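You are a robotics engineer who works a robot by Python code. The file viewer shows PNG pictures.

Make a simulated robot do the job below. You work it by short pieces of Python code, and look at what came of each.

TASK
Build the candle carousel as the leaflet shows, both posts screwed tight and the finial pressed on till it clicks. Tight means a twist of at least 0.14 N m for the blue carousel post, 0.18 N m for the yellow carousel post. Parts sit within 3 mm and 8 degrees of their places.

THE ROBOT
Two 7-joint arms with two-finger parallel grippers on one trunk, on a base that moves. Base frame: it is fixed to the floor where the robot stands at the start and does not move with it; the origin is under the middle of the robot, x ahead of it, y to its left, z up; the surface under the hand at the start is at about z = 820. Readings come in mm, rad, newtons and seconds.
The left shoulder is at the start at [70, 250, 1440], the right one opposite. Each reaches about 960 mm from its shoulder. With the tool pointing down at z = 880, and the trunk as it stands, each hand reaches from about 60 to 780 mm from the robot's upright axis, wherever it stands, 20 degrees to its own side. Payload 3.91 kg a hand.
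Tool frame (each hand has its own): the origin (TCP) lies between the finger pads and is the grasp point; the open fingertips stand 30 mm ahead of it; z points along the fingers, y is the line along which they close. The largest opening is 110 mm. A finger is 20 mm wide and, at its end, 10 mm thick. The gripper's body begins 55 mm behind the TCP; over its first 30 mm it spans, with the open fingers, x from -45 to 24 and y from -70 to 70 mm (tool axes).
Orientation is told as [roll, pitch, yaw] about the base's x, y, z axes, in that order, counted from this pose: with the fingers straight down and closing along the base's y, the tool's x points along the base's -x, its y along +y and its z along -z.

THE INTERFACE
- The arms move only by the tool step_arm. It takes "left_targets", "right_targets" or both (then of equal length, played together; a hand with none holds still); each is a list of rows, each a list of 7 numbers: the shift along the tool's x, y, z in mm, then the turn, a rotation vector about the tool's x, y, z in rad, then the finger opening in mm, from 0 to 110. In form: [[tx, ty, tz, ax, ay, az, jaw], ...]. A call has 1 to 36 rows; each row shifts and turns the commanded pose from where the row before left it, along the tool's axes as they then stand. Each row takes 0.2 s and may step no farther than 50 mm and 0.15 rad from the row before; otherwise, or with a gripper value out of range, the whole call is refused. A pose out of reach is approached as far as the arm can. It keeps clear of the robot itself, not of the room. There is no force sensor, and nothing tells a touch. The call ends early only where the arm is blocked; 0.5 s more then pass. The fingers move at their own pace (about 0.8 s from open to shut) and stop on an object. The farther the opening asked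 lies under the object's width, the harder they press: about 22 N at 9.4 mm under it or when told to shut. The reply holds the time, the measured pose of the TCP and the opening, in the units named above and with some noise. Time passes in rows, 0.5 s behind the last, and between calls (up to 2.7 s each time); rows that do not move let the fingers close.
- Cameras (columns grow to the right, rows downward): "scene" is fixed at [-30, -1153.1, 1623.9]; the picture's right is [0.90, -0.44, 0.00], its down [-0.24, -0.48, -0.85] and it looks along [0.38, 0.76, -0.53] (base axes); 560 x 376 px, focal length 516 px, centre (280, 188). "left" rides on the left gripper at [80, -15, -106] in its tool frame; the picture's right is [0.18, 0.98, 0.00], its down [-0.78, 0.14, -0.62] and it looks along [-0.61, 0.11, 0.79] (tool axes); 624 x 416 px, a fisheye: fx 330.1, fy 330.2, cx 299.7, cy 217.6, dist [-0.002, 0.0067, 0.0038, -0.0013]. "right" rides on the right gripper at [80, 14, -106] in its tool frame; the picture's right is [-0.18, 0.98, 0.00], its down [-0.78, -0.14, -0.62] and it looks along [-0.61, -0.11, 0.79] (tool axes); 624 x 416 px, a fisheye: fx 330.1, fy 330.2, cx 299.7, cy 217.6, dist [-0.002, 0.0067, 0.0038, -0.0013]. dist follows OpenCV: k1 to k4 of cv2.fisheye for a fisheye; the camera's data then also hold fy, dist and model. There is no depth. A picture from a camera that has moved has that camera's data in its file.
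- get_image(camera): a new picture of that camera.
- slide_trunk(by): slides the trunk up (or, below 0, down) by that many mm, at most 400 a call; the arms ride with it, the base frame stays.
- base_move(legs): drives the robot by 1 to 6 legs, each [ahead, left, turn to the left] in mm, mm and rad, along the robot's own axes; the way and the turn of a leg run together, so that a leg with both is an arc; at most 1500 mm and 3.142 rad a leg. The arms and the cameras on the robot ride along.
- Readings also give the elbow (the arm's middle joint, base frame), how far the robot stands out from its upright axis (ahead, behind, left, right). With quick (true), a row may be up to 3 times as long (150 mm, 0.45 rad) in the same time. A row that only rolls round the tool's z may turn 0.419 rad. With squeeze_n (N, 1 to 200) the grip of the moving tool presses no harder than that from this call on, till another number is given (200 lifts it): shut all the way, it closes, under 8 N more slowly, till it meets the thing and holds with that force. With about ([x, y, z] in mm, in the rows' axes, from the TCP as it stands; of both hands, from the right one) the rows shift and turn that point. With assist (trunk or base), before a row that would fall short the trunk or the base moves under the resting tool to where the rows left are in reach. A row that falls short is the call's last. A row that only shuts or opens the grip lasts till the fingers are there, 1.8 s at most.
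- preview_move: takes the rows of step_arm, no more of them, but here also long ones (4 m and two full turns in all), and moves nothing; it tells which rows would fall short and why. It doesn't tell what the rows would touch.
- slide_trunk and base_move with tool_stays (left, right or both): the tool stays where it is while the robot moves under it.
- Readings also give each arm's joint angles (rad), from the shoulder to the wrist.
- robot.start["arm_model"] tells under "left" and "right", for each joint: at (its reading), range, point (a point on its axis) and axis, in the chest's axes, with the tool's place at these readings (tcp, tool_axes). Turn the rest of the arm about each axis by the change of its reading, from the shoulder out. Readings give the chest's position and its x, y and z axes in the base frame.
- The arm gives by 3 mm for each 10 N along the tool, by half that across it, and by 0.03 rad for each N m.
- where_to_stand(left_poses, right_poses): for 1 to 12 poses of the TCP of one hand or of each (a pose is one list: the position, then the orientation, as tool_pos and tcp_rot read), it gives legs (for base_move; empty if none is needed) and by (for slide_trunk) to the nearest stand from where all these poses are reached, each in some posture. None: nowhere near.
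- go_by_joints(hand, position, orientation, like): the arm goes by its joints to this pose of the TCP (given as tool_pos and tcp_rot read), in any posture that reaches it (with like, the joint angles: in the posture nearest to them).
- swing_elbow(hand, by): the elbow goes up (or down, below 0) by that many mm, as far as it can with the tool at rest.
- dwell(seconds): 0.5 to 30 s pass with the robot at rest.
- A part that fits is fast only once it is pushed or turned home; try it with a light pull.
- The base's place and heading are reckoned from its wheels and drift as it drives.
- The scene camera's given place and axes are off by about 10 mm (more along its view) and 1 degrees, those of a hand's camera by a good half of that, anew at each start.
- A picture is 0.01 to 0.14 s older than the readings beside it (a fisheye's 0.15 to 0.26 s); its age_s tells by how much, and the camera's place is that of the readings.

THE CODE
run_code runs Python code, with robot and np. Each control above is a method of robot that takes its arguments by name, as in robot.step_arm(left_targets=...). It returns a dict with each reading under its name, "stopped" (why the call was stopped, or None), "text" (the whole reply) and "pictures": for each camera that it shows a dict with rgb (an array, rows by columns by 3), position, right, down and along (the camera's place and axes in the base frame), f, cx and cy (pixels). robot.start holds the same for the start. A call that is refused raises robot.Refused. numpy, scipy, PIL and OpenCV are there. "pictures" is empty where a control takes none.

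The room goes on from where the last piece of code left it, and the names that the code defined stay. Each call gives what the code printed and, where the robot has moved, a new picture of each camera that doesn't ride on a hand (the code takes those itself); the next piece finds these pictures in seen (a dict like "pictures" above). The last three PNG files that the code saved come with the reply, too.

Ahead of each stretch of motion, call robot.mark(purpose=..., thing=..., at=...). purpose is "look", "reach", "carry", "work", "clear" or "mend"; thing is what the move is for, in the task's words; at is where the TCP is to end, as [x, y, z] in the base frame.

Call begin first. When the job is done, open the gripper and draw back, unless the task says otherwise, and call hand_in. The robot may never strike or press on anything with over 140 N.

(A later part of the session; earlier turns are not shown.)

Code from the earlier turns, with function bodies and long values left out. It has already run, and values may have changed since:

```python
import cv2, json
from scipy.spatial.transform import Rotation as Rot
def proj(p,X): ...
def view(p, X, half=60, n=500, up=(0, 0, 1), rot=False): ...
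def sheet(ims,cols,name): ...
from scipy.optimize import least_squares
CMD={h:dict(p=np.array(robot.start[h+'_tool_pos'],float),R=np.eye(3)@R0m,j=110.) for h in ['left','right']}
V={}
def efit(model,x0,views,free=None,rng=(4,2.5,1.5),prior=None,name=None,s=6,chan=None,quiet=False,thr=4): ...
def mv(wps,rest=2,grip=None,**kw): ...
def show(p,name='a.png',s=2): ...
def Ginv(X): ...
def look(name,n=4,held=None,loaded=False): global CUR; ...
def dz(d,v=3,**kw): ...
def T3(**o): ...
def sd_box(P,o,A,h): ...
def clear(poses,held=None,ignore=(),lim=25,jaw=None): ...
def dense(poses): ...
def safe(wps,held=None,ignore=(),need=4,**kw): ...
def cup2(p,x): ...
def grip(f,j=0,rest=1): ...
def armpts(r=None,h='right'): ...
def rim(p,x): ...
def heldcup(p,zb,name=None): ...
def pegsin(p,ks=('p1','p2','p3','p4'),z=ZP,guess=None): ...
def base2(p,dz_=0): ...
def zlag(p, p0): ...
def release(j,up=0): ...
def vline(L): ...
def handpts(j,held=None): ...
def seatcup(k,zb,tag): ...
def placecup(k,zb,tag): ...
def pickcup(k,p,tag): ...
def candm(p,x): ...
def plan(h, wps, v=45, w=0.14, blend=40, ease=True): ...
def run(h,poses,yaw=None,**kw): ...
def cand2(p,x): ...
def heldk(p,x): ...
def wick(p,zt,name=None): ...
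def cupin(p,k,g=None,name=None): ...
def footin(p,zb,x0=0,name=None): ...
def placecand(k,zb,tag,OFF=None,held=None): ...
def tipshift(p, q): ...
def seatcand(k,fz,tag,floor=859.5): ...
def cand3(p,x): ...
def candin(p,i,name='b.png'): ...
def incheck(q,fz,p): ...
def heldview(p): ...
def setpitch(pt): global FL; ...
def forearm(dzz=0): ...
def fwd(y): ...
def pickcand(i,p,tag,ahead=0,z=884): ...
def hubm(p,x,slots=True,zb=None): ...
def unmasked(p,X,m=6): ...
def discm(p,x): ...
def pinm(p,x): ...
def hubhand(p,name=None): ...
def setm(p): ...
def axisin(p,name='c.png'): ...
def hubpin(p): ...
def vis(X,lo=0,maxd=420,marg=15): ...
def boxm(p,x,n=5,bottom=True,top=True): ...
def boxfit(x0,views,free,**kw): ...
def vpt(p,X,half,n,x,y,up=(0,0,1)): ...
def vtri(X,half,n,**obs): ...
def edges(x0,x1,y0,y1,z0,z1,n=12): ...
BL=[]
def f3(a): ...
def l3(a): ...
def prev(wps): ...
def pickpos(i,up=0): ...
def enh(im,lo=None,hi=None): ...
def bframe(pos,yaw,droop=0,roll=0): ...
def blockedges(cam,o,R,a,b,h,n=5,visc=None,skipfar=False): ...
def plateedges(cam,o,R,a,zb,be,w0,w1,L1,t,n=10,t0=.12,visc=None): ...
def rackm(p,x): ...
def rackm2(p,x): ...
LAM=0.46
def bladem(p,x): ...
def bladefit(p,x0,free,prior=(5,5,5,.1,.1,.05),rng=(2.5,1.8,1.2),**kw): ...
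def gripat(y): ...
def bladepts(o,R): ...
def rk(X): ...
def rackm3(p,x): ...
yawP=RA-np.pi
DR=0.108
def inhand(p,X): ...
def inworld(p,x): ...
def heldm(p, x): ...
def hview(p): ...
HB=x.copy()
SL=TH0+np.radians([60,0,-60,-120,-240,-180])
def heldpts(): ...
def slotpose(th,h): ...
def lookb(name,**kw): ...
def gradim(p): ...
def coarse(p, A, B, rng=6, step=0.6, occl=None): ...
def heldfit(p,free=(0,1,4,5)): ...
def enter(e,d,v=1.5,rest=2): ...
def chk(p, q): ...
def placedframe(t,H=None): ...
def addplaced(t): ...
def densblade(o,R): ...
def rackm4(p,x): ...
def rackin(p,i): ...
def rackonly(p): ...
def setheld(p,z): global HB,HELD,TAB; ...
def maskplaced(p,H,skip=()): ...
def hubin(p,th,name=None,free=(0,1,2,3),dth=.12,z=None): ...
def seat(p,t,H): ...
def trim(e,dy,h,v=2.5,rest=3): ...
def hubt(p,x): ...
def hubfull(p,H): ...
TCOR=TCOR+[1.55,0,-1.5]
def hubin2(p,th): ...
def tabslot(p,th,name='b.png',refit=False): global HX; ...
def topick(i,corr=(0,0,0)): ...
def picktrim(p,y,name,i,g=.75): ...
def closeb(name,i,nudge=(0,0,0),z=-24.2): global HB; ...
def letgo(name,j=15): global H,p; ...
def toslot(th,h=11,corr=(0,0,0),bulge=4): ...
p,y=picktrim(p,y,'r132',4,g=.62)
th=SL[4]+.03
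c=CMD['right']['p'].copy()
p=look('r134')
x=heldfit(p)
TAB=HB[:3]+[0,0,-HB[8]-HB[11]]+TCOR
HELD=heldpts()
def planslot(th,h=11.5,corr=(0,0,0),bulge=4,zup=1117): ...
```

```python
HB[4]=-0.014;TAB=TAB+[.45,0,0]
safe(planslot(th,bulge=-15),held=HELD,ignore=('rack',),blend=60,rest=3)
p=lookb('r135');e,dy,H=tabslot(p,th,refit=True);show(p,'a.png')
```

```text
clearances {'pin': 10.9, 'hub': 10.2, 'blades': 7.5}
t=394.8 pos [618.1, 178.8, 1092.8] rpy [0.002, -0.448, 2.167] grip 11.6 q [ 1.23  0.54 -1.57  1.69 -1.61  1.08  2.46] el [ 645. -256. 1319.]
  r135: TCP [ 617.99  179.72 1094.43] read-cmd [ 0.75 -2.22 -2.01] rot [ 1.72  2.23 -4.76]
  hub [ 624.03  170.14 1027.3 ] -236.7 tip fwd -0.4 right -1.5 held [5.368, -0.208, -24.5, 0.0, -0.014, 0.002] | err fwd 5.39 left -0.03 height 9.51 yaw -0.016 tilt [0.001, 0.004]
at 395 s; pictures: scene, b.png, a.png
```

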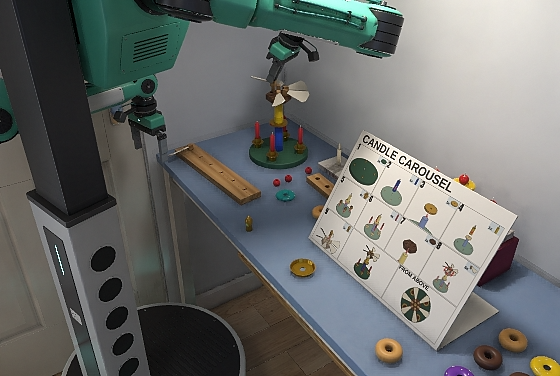

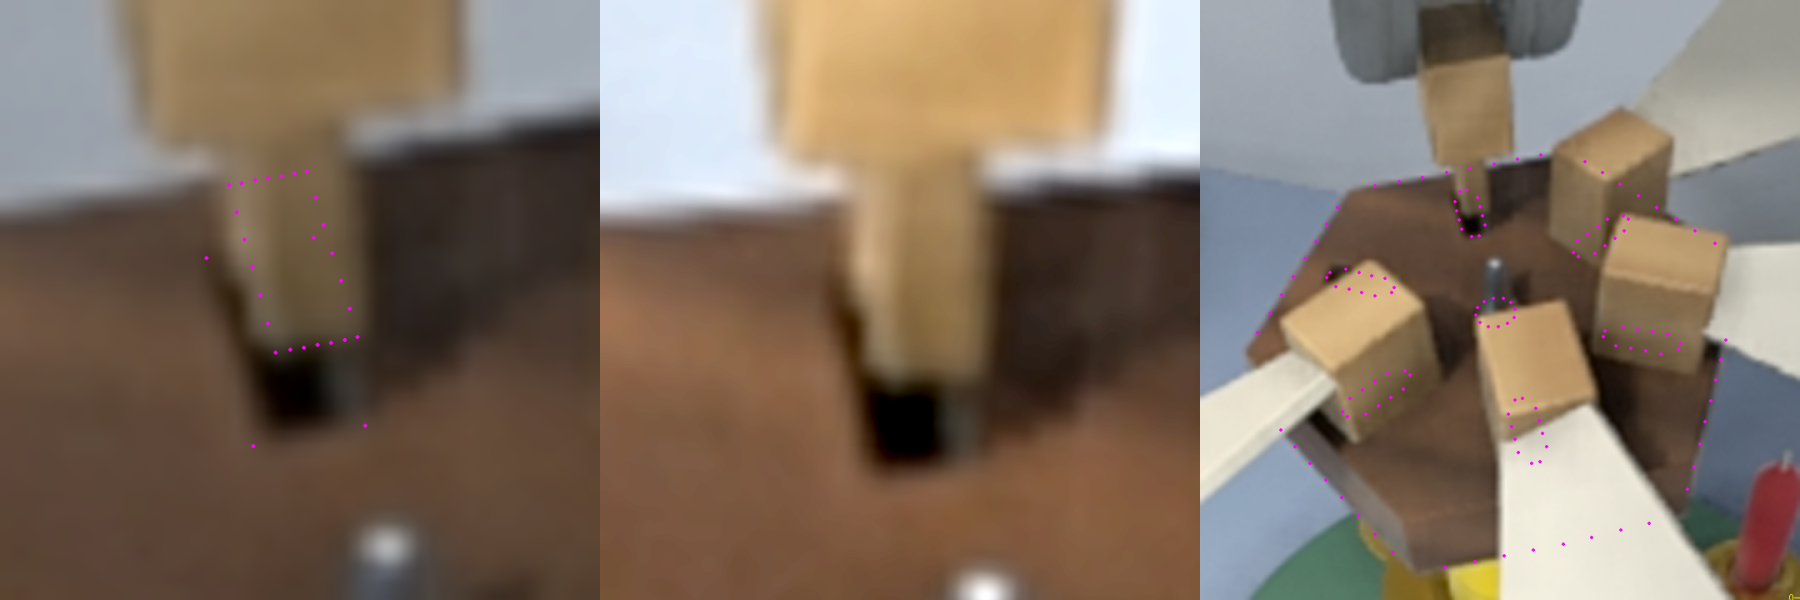

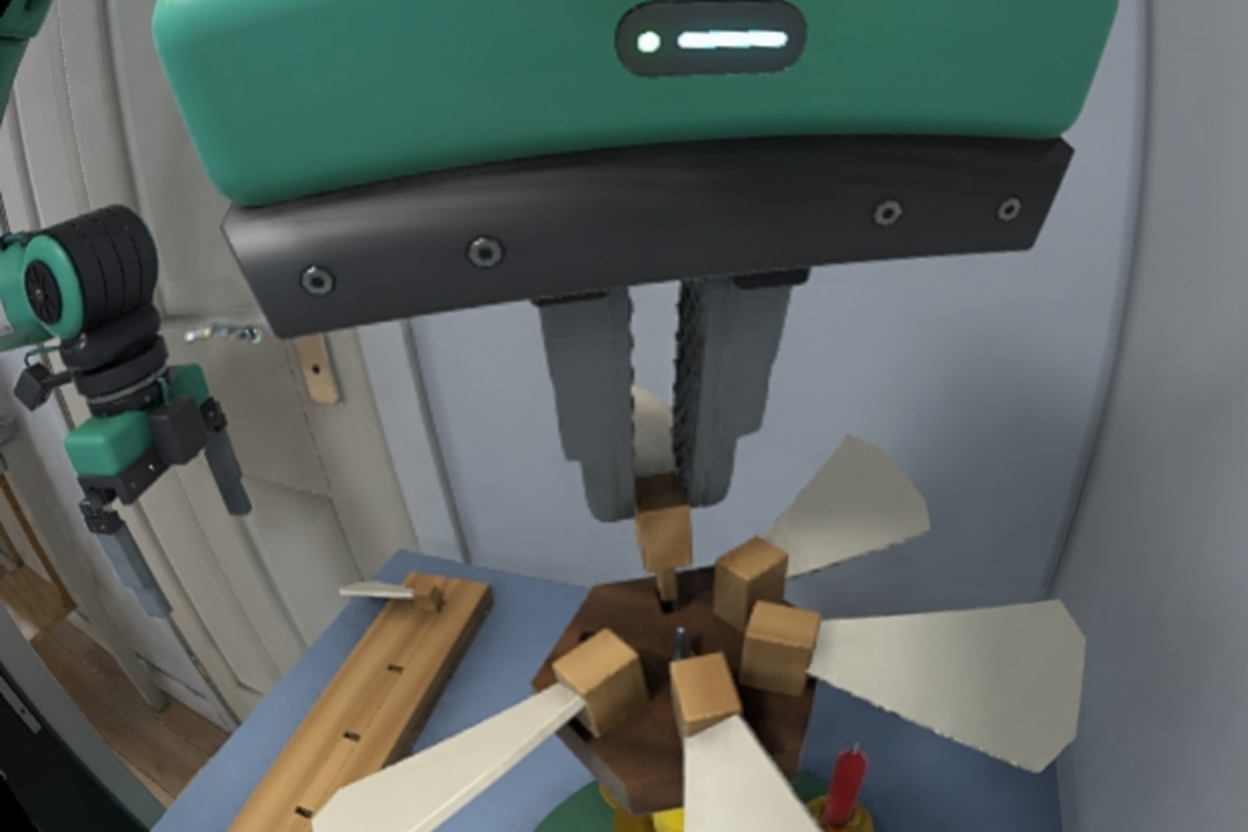

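```python
trim(e*[.85,.85,1],dy*.5,3.0)
p=lookb('r136');e,dy,H=tabslot(p,th)
```

```text
t=396.3 pos [615.7, 183.7, 1089.3] rpy [0.004, -0.448, 2.167] grip 11.6 q [ 1.22  0.53 -1.57  1.68 -1.61  1.07  2.47] el [ 643. -248. 1320.]
  r136: TCP [ 615.44  183.99 1088.83] read-cmd [ 0.74 -1.56 -0.72] rot [1.47 2.81 3.61]
  hub [ 624.04  170.77 1027.38] -235.9 tip fwd -0.1 right -1.5 held [5.368, -0.208, -24.5, 0.0, -0.014, 0.002] | err fwd 0.94 left 0.09 height 3.97 yaw -0.002 tilt [0.002, 0.005]
at 396 s; pictures: scene, b.png
```

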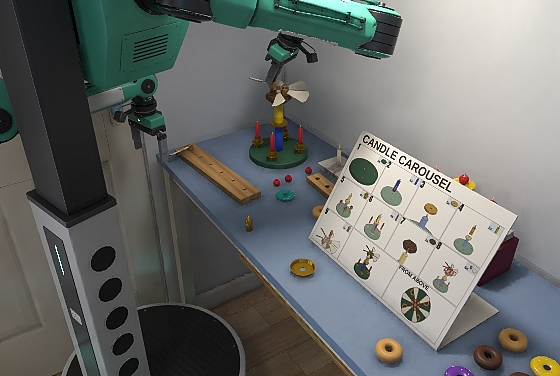

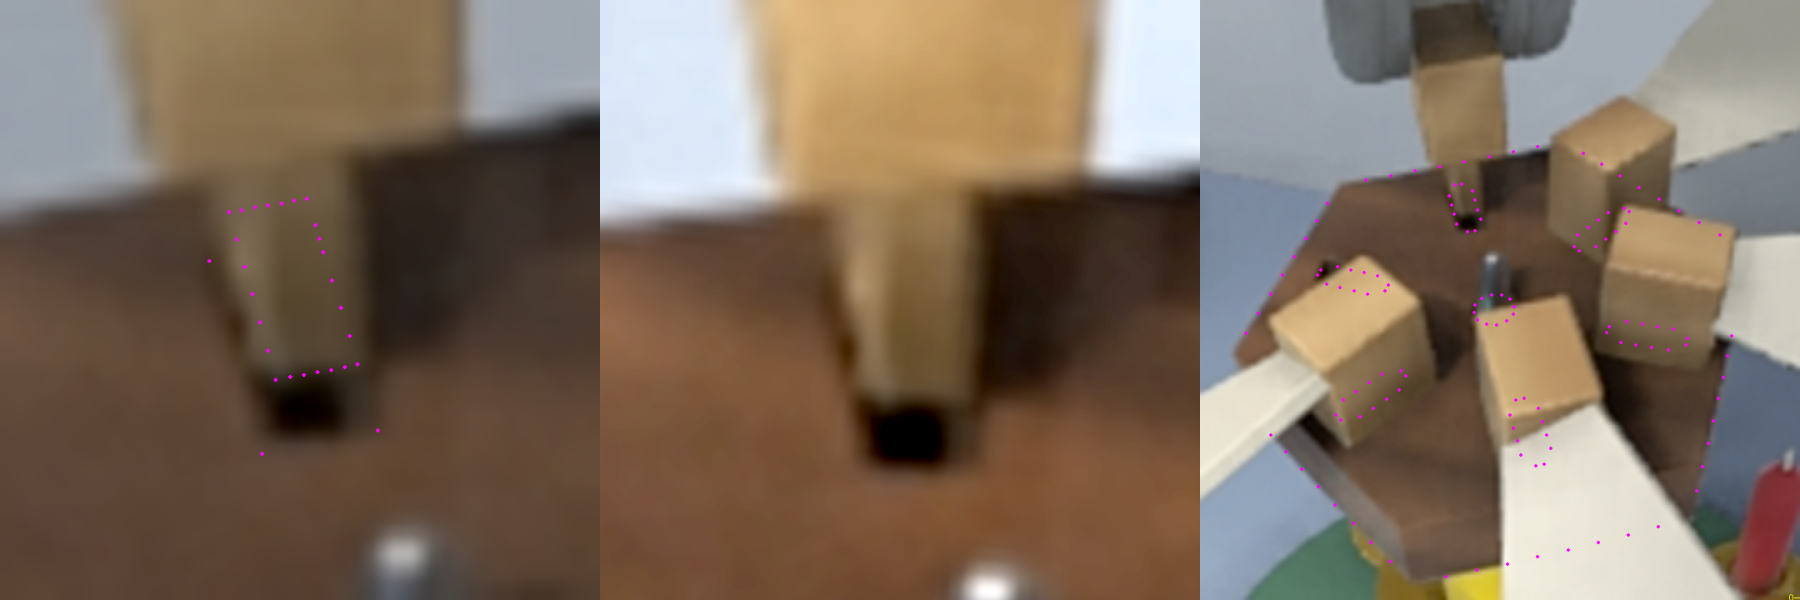

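```python
c=CMD['right']['p'].copy()
mv([(c+0.4*f3(th)+[0,0,-2.5],None,None)],v=1.5,ease=False,rest=3)
p=lookb('r137');e,dy,H=tabslot(p,th)
```

```text
t=397.4 pos [616.0, 185.0, 1085.6] rpy [0.002, -0.448, 2.167] grip 11.6 q [ 1.22  0.52 -1.57  1.68 -1.62  1.07  2.47] el [ 645. -253. 1318.]
  r137: TCP [ 615.07  184.65 1086.41] read-cmd [ 0.54 -1.09 -0.6 ] rot [1.53 2.39 2.77]
  hub [ 624.5   170.73 1027.52] -236.0 tip fwd -0.1 right -1.1 held [5.368, -0.208, -24.5, 0.0, -0.014, 0.002] | err fwd -0.10 left -0.23 height 1.41 yaw -0.003 tilt [0.001, 0.005]
at 397 s; pictures: scene, b.png
```

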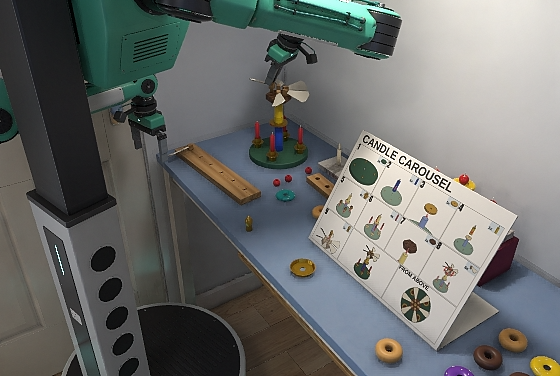

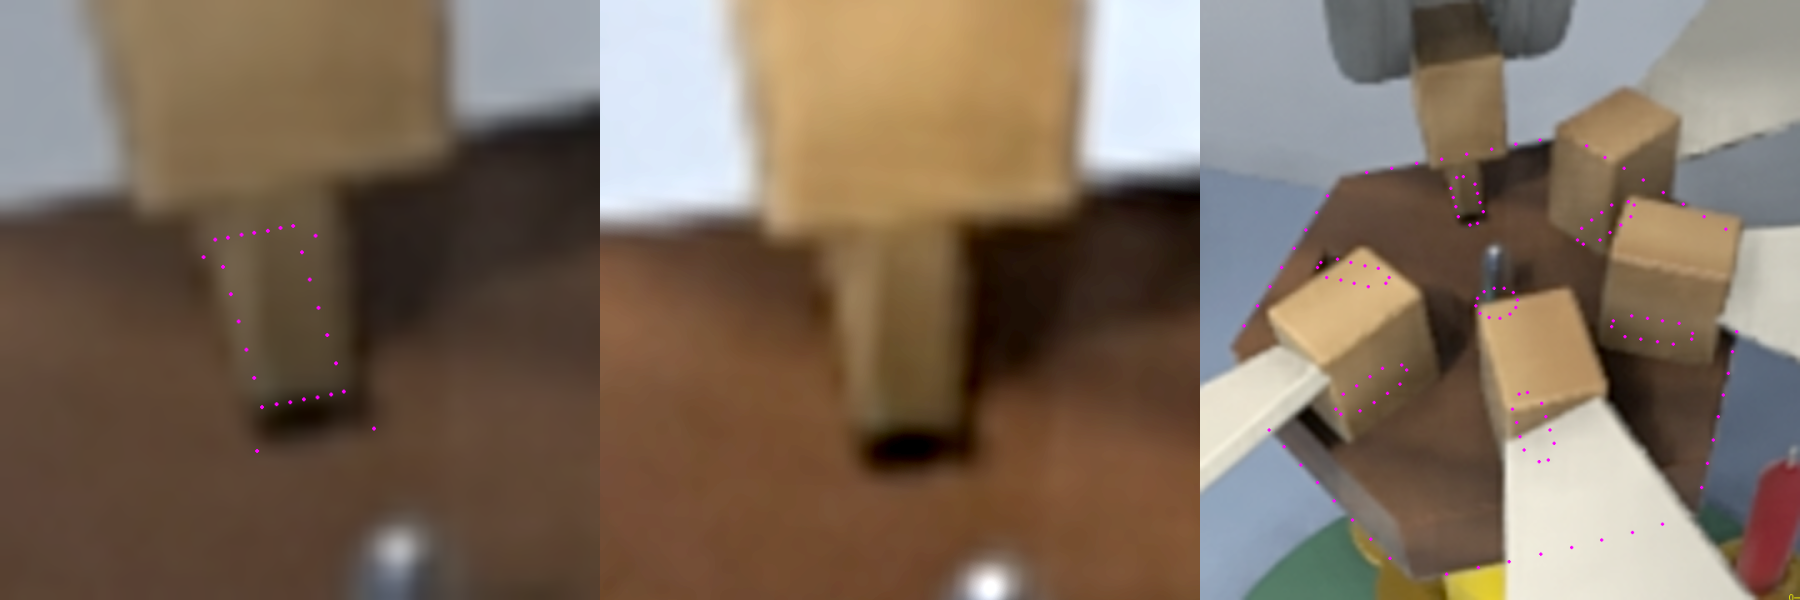

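```python
dz(-3.3,v=1.,rest=2)
p=lookb('r138');e,dy,H=tabslot(p,th)
```

```text
t=398.9 pos [616.0, 183.0, 1083.2] rpy [0.004, -0.448, 2.167] grip 11.6 q [ 1.22  0.52 -1.57  1.67 -1.62  1.06  2.46] el [ 642. -249. 1318.]
  r138: TCP [ 615.25  184.19 1083.23] read-cmd [ 0.8  -1.72 -0.44] rot [1.48 3.45 3.44]
  hub [ 625.34  170.68 1026.92] -233.8 tip fwd 0.3 right 0.7 held [5.368, -0.208, -24.5, 0.0, -0.014, 0.002] | err fwd -0.18 left -0.15 height -1.00 yaw 0.035 tilt [0.002, 0.005]
at 399 s; pictures: scene, b.png
```

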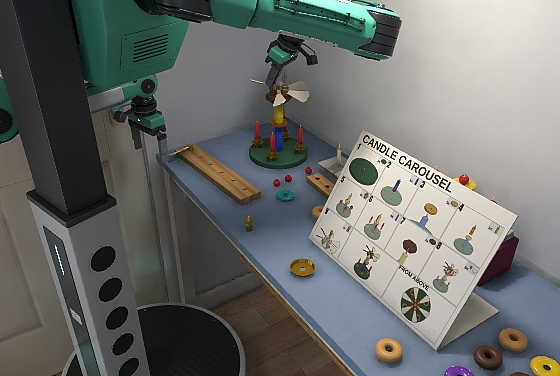

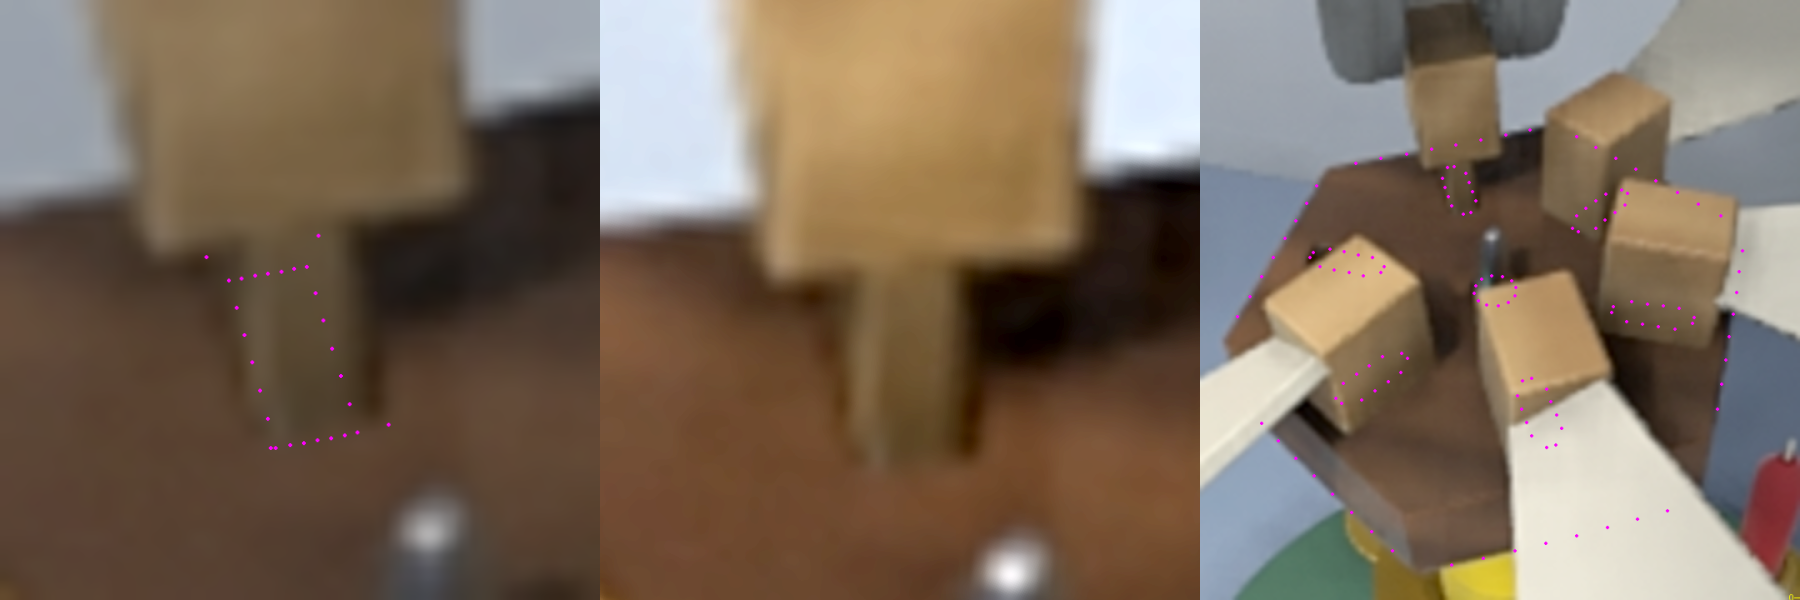

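```python
a,b=V['r137'],V['r138']
sheet([cv2.resize(np.rot90(np.clip(v['rgbf'][70:180,250:340]*1.5,0,255).astype(np.uint8),2).copy(),None,fx=10,fy=10,interpolation=cv2.INTER_CUBIC) for v in(a,b)],2,'a.png')
ga=a['rgbf'].mean(2).astype(np.uint8);gb=b['rgbf'].mean(2).astype(np.uint8)
Ha=hubin2(a,th);R0=Rot.from_rotvec([Ha[10],Ha[11],0]).as_matrix()
Pm=[Ha[:3]+39.4*f3(Ha[3]+np.pi/6),Ha[:3]+39.4*f3(Ha[3]+np.pi/2),Ha[:3]+39.4*f3(Ha[3]+5*np.pi/6)-[0,0,16],Ha[:3]+28.7*f3(Ha[3]+np.pi/3),Ha[:3]+[0,0,10]]
for k in(-1,-2,3,2):
    o,R=placedframe(Ha[3]+k*np.pi/3,Ha)
    for sx in(-8,8):
        for sy in(-6,6): Pm.append(o+R@[sx,sy,0])
Pm=np.array(Pm);ua=proj(a,Pm).astype(np.float32)
ub,st,er=cv2.calcOpticalFlowPyrLK(ga,gb,ua[:,None],None,winSize=(11,11),maxLevel=2);ub=ub[:,0]
print(np.c_[ua,ub-ua,er])
Pa=np.array([inhand(a,X) for X in Pm]);c0=inhand(a,Ha[:3]);q=heldview(a);idx=np.array([i for i in range(len(Pm)) if i!=4])
def f(x): return (proj(q,c0+x[:3]+(Pa[idx]-c0)@Rot.from_rotvec(x[3:]).as_matrix().T)-ub[idx]).ravel()
so=least_squares(f,np.zeros(6),loss='soft_l1',f_scale=.2);x=so.x;print(x[:3],np.degrees(x[3:]),np.abs(so.fun).mean())
sr=inhand(a,Ha[:3]+17.5*f3(Ha[3]));sr2=c0+x[:3]+Rot.from_rotvec(x[3:]).apply(sr-c0);print('slot rear in hand',sr,sr2,proj(q,sr),proj(q,sr2))
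```

```text
[[327.82 126.77   1.86   2.51   2.29]
 [360.98  75.77   0.32   1.59   2.53]
 [306.72   5.46  -2.24   2.65   1.95]
 [333.91 100.56   0.78   2.32   2.46]
 [281.41 102.5   -1.44   4.65   3.93]
 [247.06 128.82   0.37   4.58   2.56]
 [265.18 140.1    0.72   4.     3.  ]
 [225.09 142.83   0.76   5.13   3.65]
 [243.   152.77   0.48   5.12   4.79]
 [249.37 101.28  -0.92   3.97   4.39]
 [243.05 120.05  -0.4    5.36   2.91]
 [212.37  93.42  -1.54   5.95   2.78]
 [208.23 112.96  -0.98   6.56   7.04]
 [288.45  87.82  -1.59   4.99   5.41]
 [259.86  93.45  -2.02   5.21   1.64]
 [280.16  55.74  -2.5    4.11   5.12]
 [249.3   62.3   -3.25   5.35   3.71]
 [320.1  105.71  -0.76   3.47   2.4 ]
 [302.73  90.92  -1.43   3.77   2.35]
 [349.89  85.81  -0.62   3.16   4.58]
 [333.58  69.1   -1.65   2.73   4.89]]
[ 0.28 -0.3   2.32] [-0.03 -0.03  1.74] 0.2696265694152043
slot rear in hand [  1.46  -0.21 -58.87] [  1.73   0.02 -56.54] [287.48 112.6 ] [288.28 116.04]
at 399 s; pictures: a.png
```

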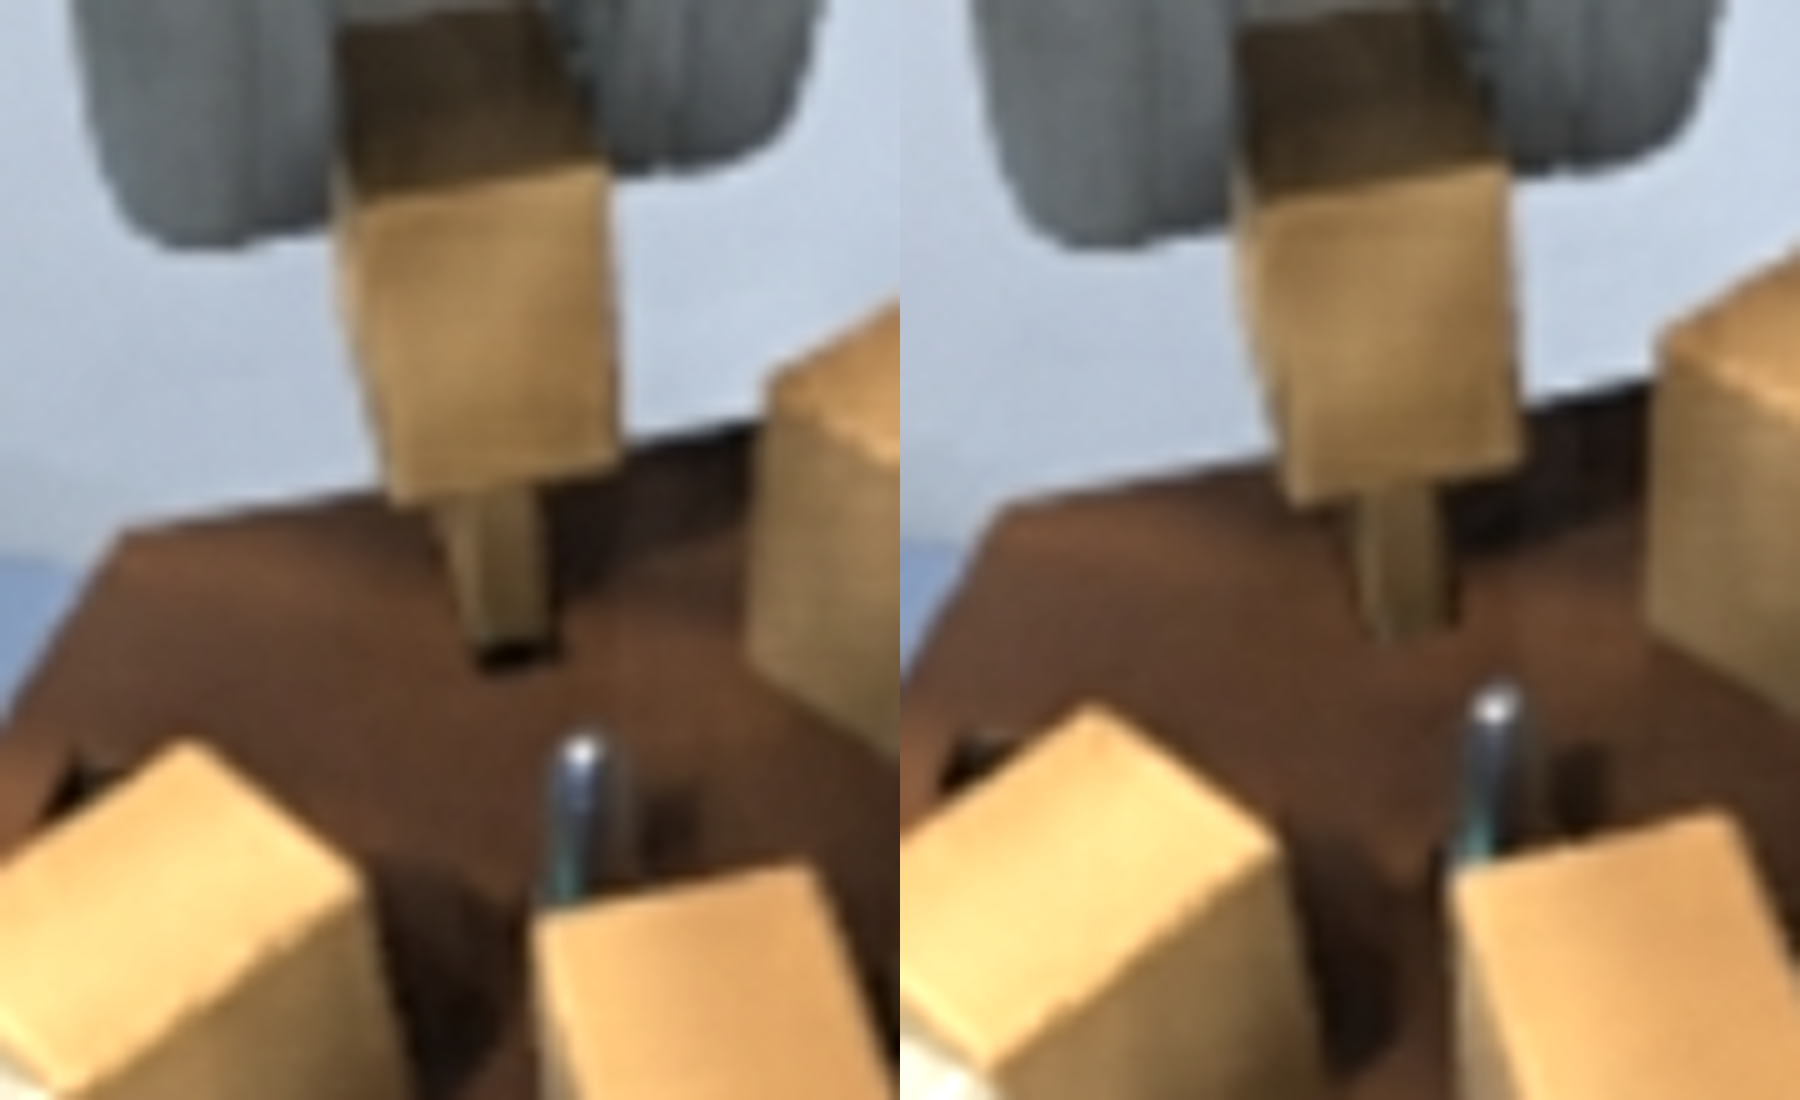

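```python
def track(a,b,ks,show_=True):
    ga=a['rgbf'].mean(2).astype(np.uint8);gb=b['rgbf'].mean(2).astype(np.uint8);Ha=hubin2(a,th)
    Pm=[]
    for k in ks:
        o,R=placedframe(Ha[3]+k*np.pi/3,Ha)
        for sx in(-8,8):
            for sy in(-6,6): Pm.append(o+R@[sx,sy,0])
    Pm+=[Ha[:3]+39.4*f3(Ha[3]+np.pi/6),Ha[:3]+39.4*f3(Ha[3]+np.pi/2),Ha[:3]+39.4*f3(Ha[3]+5*np.pi/6)-[0,0,16]]
    Pm=np.array(Pm);ua=proj(a,Pm).astype(np.float32);g0=proj(dict(a,position=a['position']+(b['cmd'][0]-a['cmd'][0])),Pm).astype(np.float32)
    ub,st,er=cv2.calcOpticalFlowPyrLK(ga,gb,ua[:,None],g0[:,None].copy(),winSize=(11,11),maxLevel=1,flags=cv2.OPTFLOW_USE_INITIAL_FLOW);ub=ub[:,0]
    Pa=np.array([inhand(a,X) for X in Pm]);c0=inhand(a,Ha[:3]);q=heldview(a)
    so=least_squares(lambda x:(proj(q,c0+x[:3]+(Pa-c0)@Rot.from_rotvec(x[3:]).as_matrix().T)-ub).ravel(),np.zeros(6),loss='cauchy',f_scale=.3);x=so.x
    print('  hub against hand: shift',x[:3],'turn',np.degrees(x[3:]),'res',np.median(np.abs(so.fun)).round(2),'commanded',b['cmd'][0]-a['cmd'][0])
    if show_: sheet([cv2.resize(np.rot90(np.clip(v['rgbf'][70:180,235:345]*(100/np.median(v['rgbf'])),0,255).astype(np.uint8),2).copy(),None,fx=8,fy=8,interpolation=cv2.INTER_CUBIC) for v in(a,b)],2,'a.png')
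c=CMD['right']['p'].copy();yw=CMD['right']['yaw']
mv([(c-.02*TAB[0]*l3(th)+[0,0,-4],yw+.02,None)],v=1.5,ease=False,rest=2);q=p
p=lookb('r139');e,dy,H=tabslot(p,th,None);track(q,p,(-1,-2,3,2))
```

```text
t=400.0 pos [616.2, 183.9, 1078.9] rpy [0.004, -0.447, 2.175] grip 11.6 q [ 1.21  0.52 -1.58  1.67 -1.62  1.06  2.44] el [ 642. -248. 1314.]
  r139: TCP [ 615.52  184.53 1079.01] read-cmd [ 1.03 -1.33 -0.75] rot [ 1.23  3.35 -7.78]
  hub [ 624.97  171.02 1027.58] -234.7 tip fwd -0.1 right 0.5 held [5.368, -0.208, -24.5, 0.0, -0.014, 0.002] | err fwd 0.21 left -0.05 height -6.06 yaw 0.009 tilt [0.002, 0.005]
  hub against hand: shift [-0.12  0.53  5.42] turn [-0.35  0.09 -1.2 ] res 0.19 commanded [ 0.11  0.08 -4.  ]
at 400 s; pictures: scene, a.png
```

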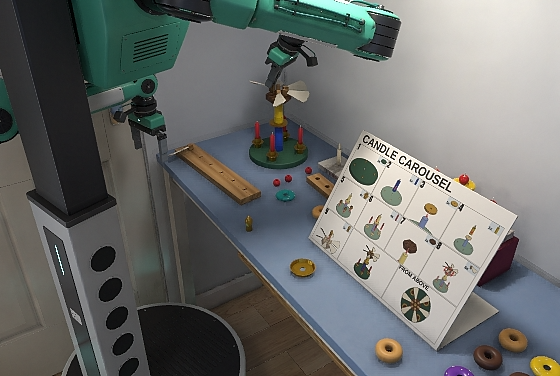

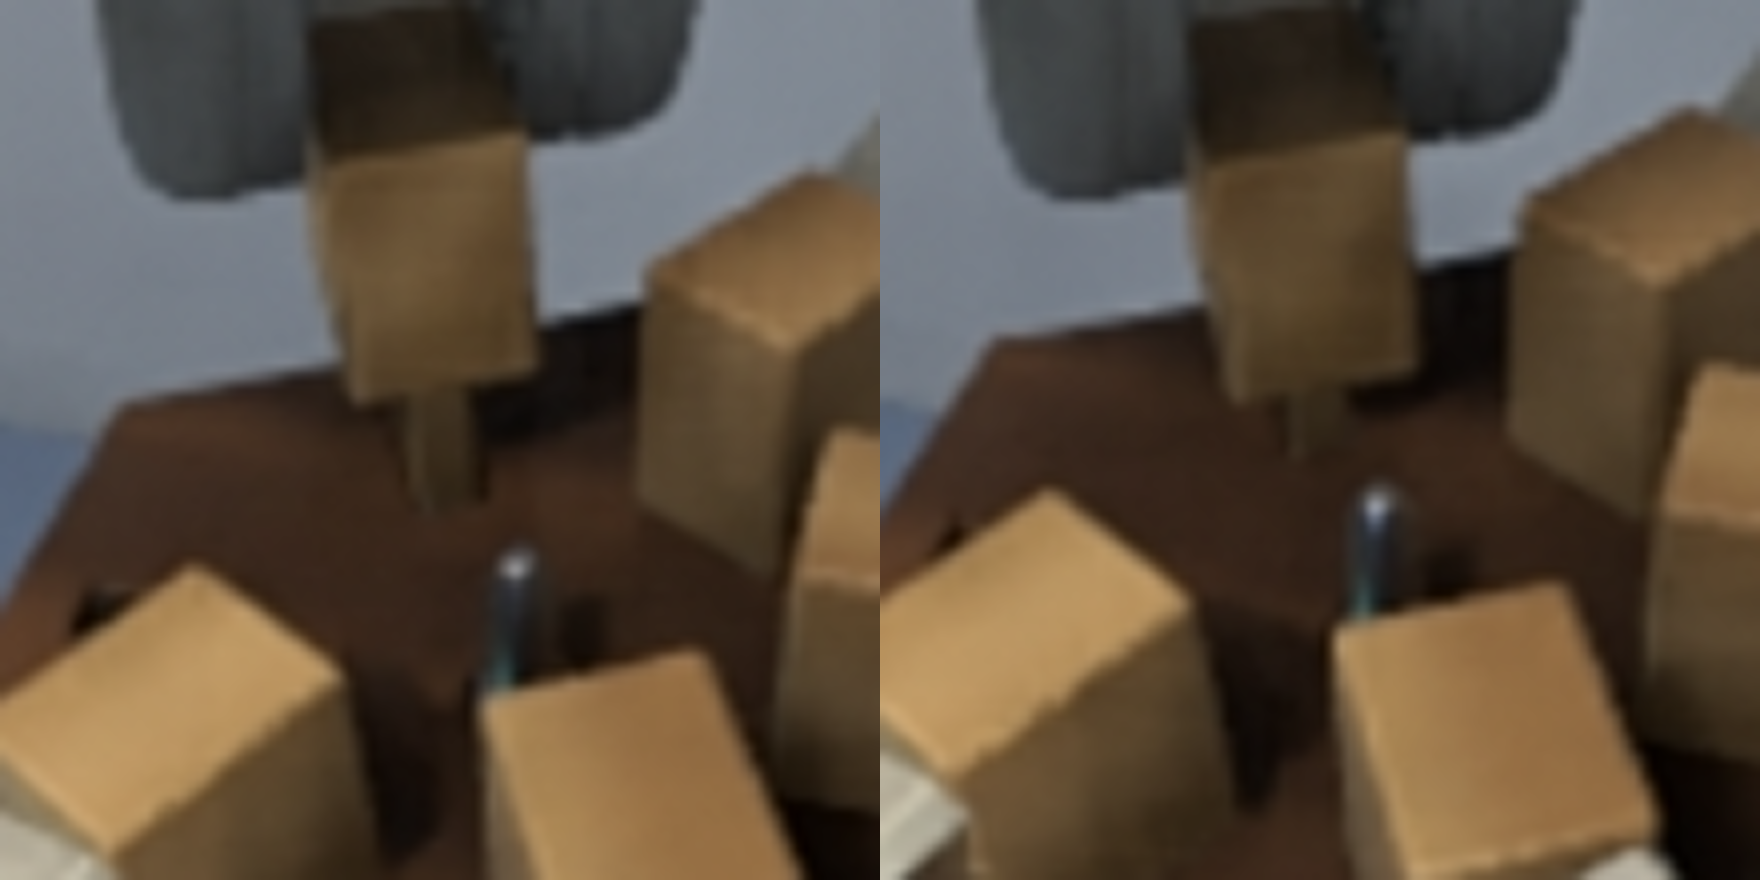

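```python
dz(-7.6,v=2,rest=2);q=p
p=lookb('r140');e,dy,H=tabslot(p,th,None);track(q,p,(-1,-2,3,2))
```

```text
t=401.3 pos [615.5, 184.7, 1072.3] rpy [0.004, -0.446, 2.175] grip 11.6 q [ 1.2   0.52 -1.58  1.66 -1.62  1.06  2.44] el [ 645. -250. 1310.]
  r140: TCP [ 615.13  184.93 1072.29] read-cmd [ 0.49 -0.75  0.49] rot [ 0.86  2.78 -7.17]
  hub [ 624.98  171.13 1027.46] -234.6 tip fwd -0.1 right 0.0 held [5.368, -0.208, -24.5, 0.0, -0.014, 0.002] | err fwd -0.23 left -0.14 height -12.66 yaw 0.011 tilt [0.001, 0.005]
  hub against hand: shift [-0.53 -0.14  6.47] turn [ 0.15 -0.28 -0.03] res 0.24 commanded [ 0.   0.  -7.6]
at 401 s; pictures: scene, a.png
```

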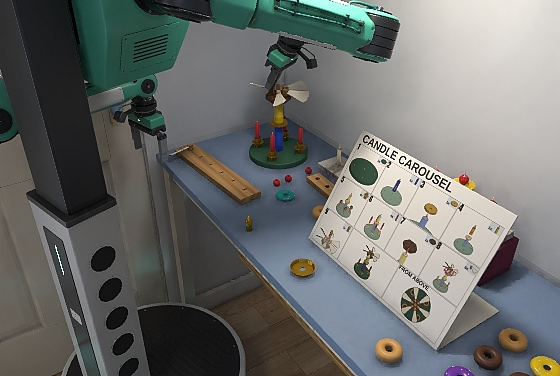

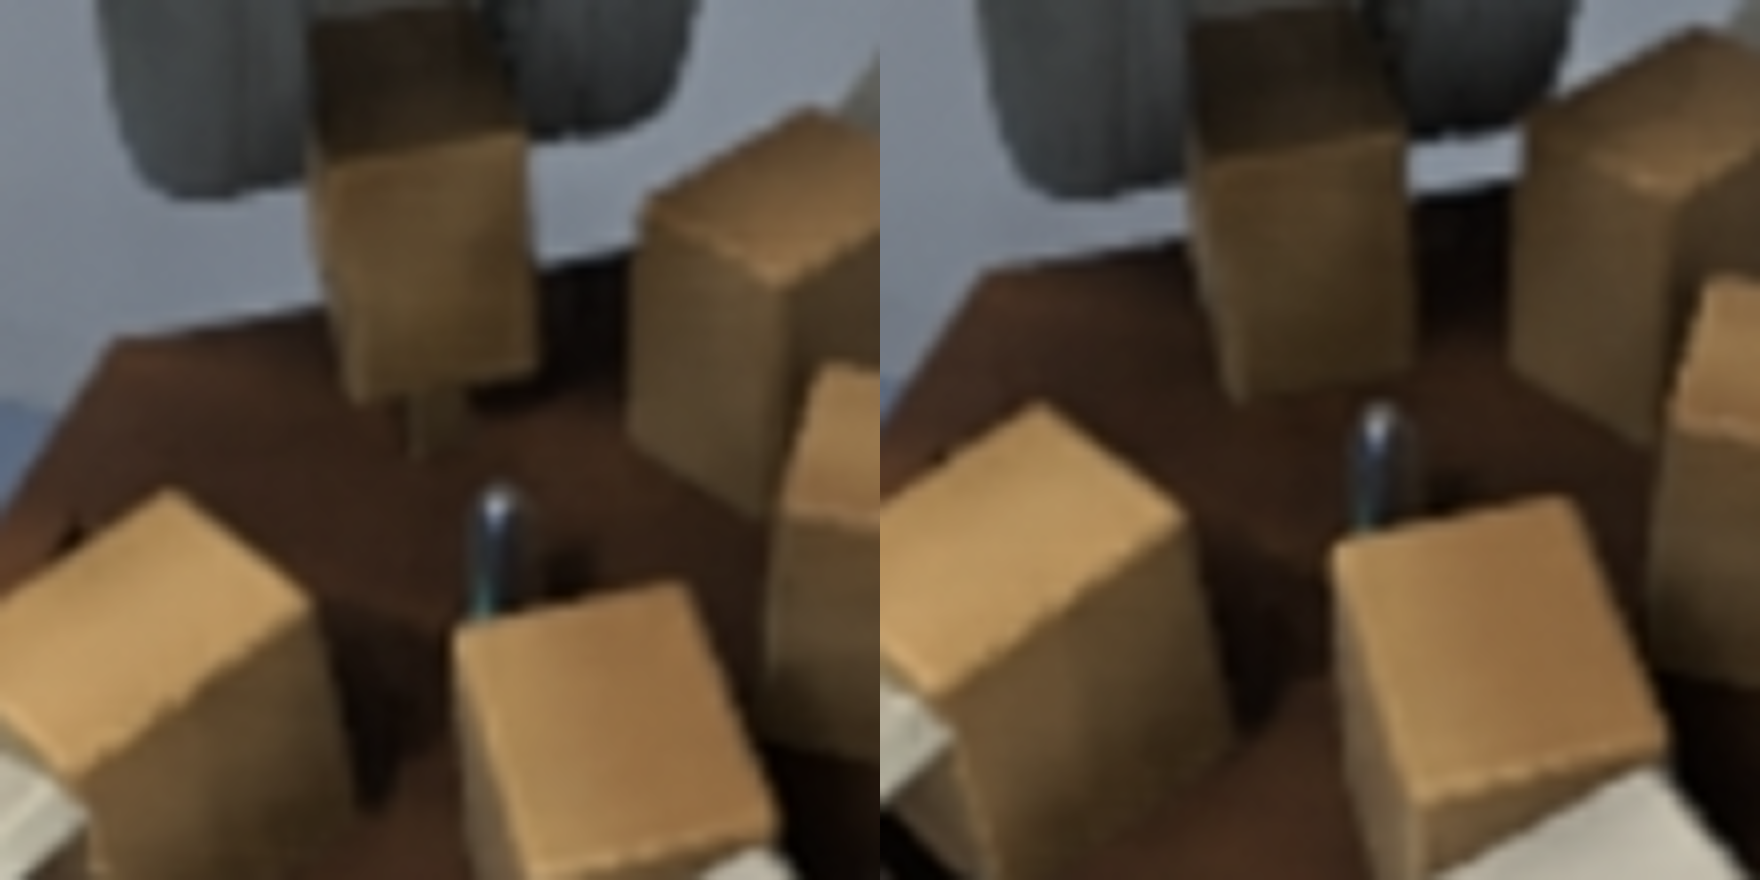

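```python
letgo('r141')
def topick(i,corr=(0,0,0),far_=22):
    c=CMD['right']['p'].copy();y0=CMD['right']['yaw'];G_=gripat(np.r_[BL[i][:3],yawP,DR,0])
    robot.mark(purpose='reach',thing='blade',at=G_.tolist())
    far=G_+far_*f3(yawP)
    m1=c*.55+Ginv(far)*.45;m1[2]=1112
    return [(c+[0,0,12],None,None),(m1,y0+(yawP-y0)*.45,22),(Ginv(far+[0,0,175]),y0+(yawP-y0)*.9,None,DR-LAM),(Ginv(G_+[0,0,40]+4*f3(yawP)),yawP,None),(Ginv(G_)+corr,None,None)]
wps=topick(5,0.3*f3(yawP)+1.0*l3(yawP)+[0,0,.8],10);print(clear(dense(plan('right',wps,blend=50)[0]),None,('rack',),lim=70))
```

```text
t=401.9 pos [615.1, 185.2, 1072.1] rpy [0.007, -0.448, 2.183] grip 14.4 q [ 1.2   0.52 -1.58  1.66 -1.62  1.06  2.43] el [ 641. -247. 1311.]
t=403.0 pos [614.3, 184.4, 1092.0] rpy [0.007, -0.448, 2.183] grip 14.4 q [ 1.23  0.52 -1.56  1.68 -1.61  1.08  2.45] el [ 644. -249. 1321.]
  r141: TCP [ 614.1   184.39 1091.73] read-cmd [-0.99 -1.58 -1.7 ] rot [0.93 5.49 1.72]
[ 624.92  170.71 1026.43] [-234.85    0.18    0.12]
  blade at 63: foot r 23.5 side -0.0 up 1.9 yaw -0.3 droop 2.9 roll 1.1
  blade at 3: foot r 24.2 side -2.5 up 5.0 yaw 0.9 droop 4.4 roll 2.3
  blade at -57: foot r 25.6 side -0.2 up 4.2 yaw 0.7 droop 5.0 roll -0.2
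  blade at -117: foot r 24.5 side 1.6 up 3.5 yaw 0.8 droop 3.6 roll 0.3
  blade at -235: foot r 23.7 side 0.4 up 1.5 yaw 0.4 droop 2.2 roll 2.4
{'post': 55.0, 'pin': 34.3, 'leftwall': 58.4, 'hub': 38.1, 'blades': 20.2}
at 403 s; pictures: scene, a.png, c.png
```

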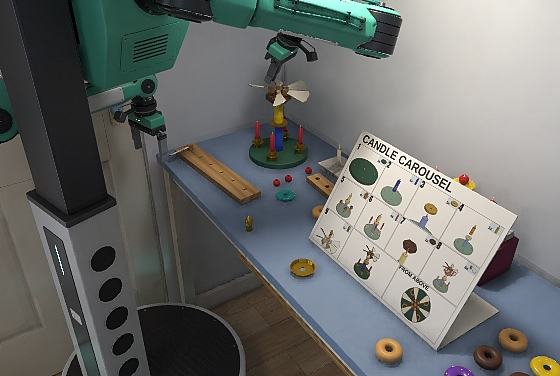

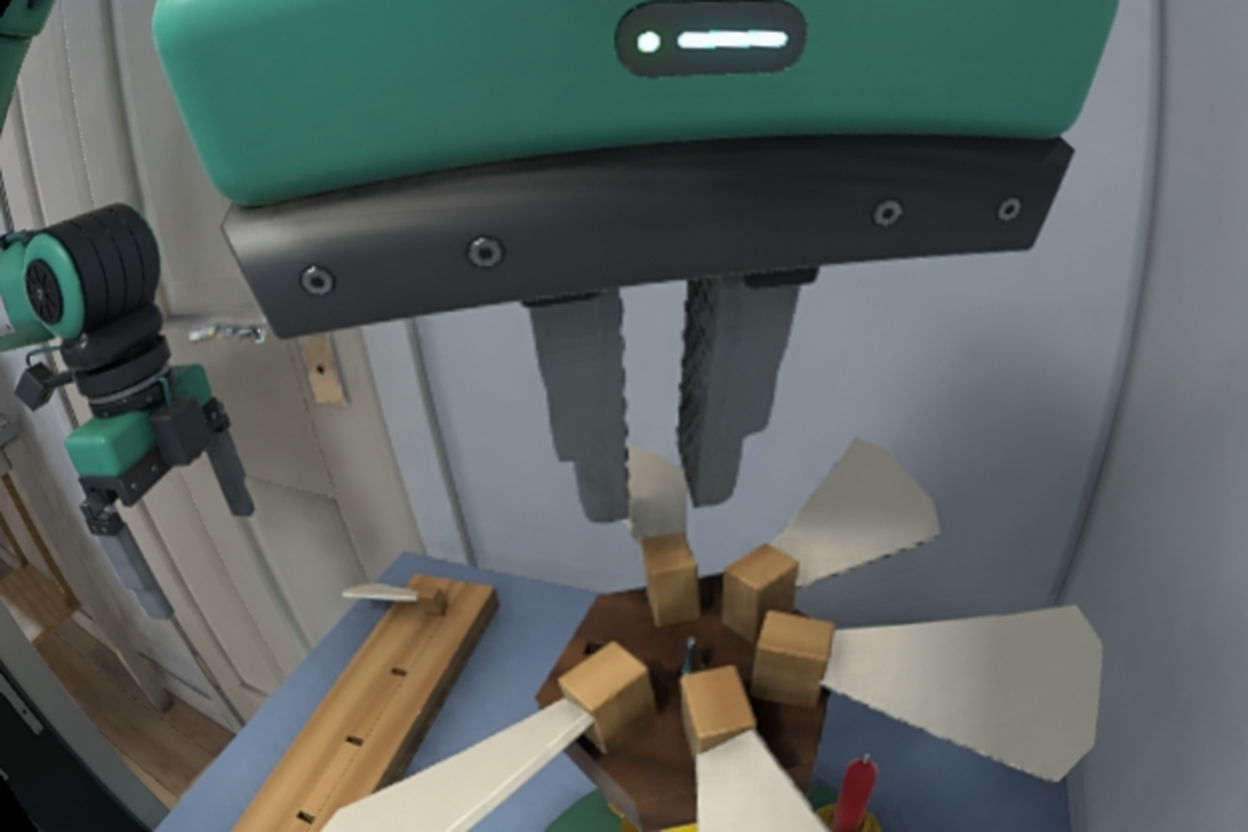

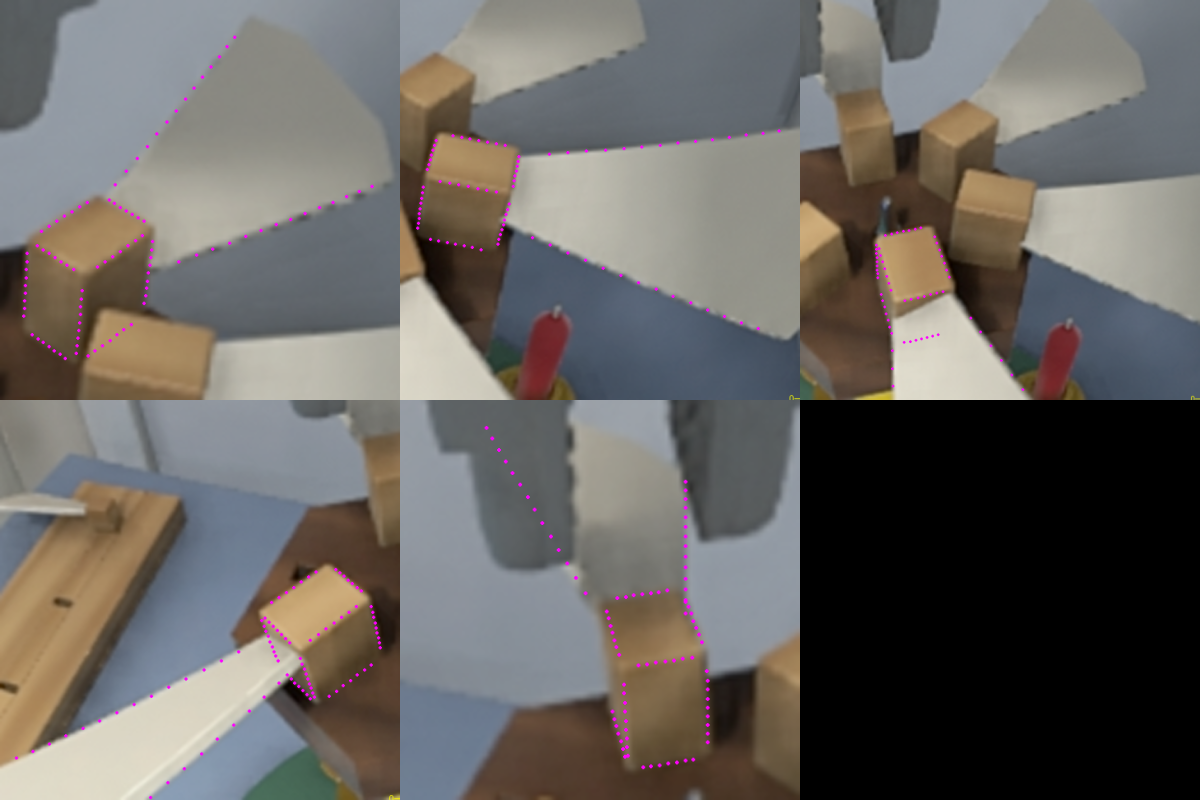

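```python
safe(wps,ignore=('rack',),blend=50,rest=3)
p=look('r142');y=rackin(p,5);print('grip error',gripat(y)-p['P'])
```

```text
clearances {'blades': 20.2}
t=406.3 pos [375.4, 289.1, 885.0] rpy [0.006, -0.357, -2.93] grip 21.5 q [ 0.98 -0.13 -1.89  1.19 -1.68  1.16  1.55] el [ 537.  -25. 1219.]
  r142: TCP [374.86 289.96 885.15] read-cmd [ 0.95 -1.07  0.49] rot [-3.78  3.42 -3.2 ]
  rack offset [-0.42 -0.12  0.12] block dev [0.24 0.1  0.  ] yaw -0.002 | block in hand [  6.47  -2.01 -25.01] by rack [  6.72  -1.96 -24.98]
grip error [-0.78  1.78 -1.03]
at 406 s; pictures: scene, b.png
```

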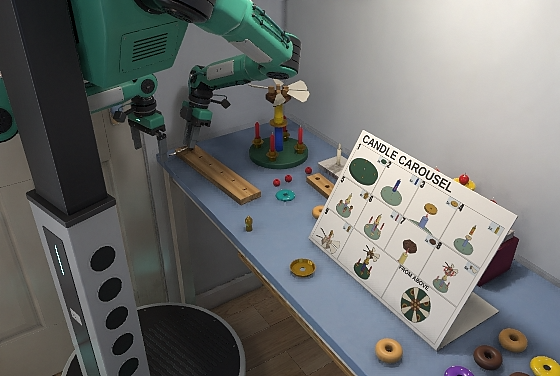

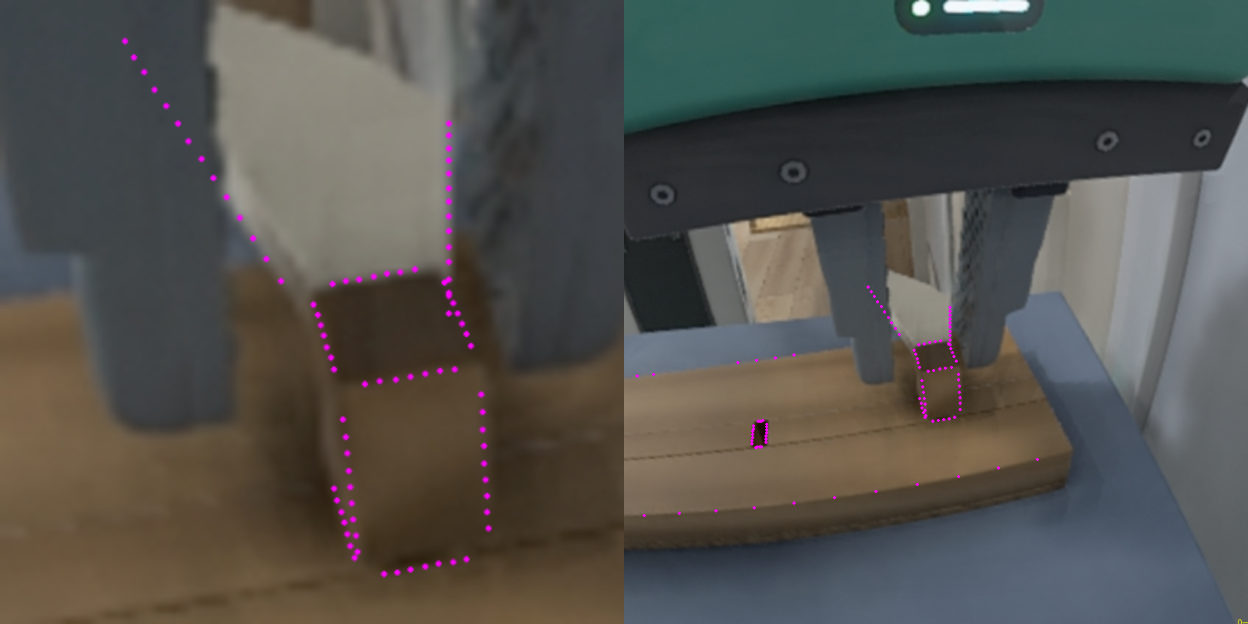

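```python
mv([(CMD['right']['p']+0.8*f3(yawP)-1.25*l3(yawP)+[0,0,-.35],None,17)],v=3,ease=False,rest=3)
p=look('r143');y=rackin(p,5);print('grip error',gripat(y)-p['P'])
```

```text
t=407.2 pos [372.4, 289.7, 885.3] rpy [-0.001, -0.355, -2.928] grip 17.7 q [ 0.98 -0.13 -1.89  1.19 -1.69  1.16  1.55] el [ 534.  -19. 1216.]
  r143: TCP [372.66 290.79 884.7 ] read-cmd [-0.67 -1.37  0.35] rot [ 3.23  2.61 -3.71]
  rack offset [-1.34 -0.96  0.34] block dev [0.39 0.05 0.  ] yaw 0.045 | block in hand [  5.42   0.12 -24.44] by rack [  5.81   0.09 -24.4 ]
grip error [ 0.62  0.21 -0.36]
at 407 s; pictures: scene, b.png
```

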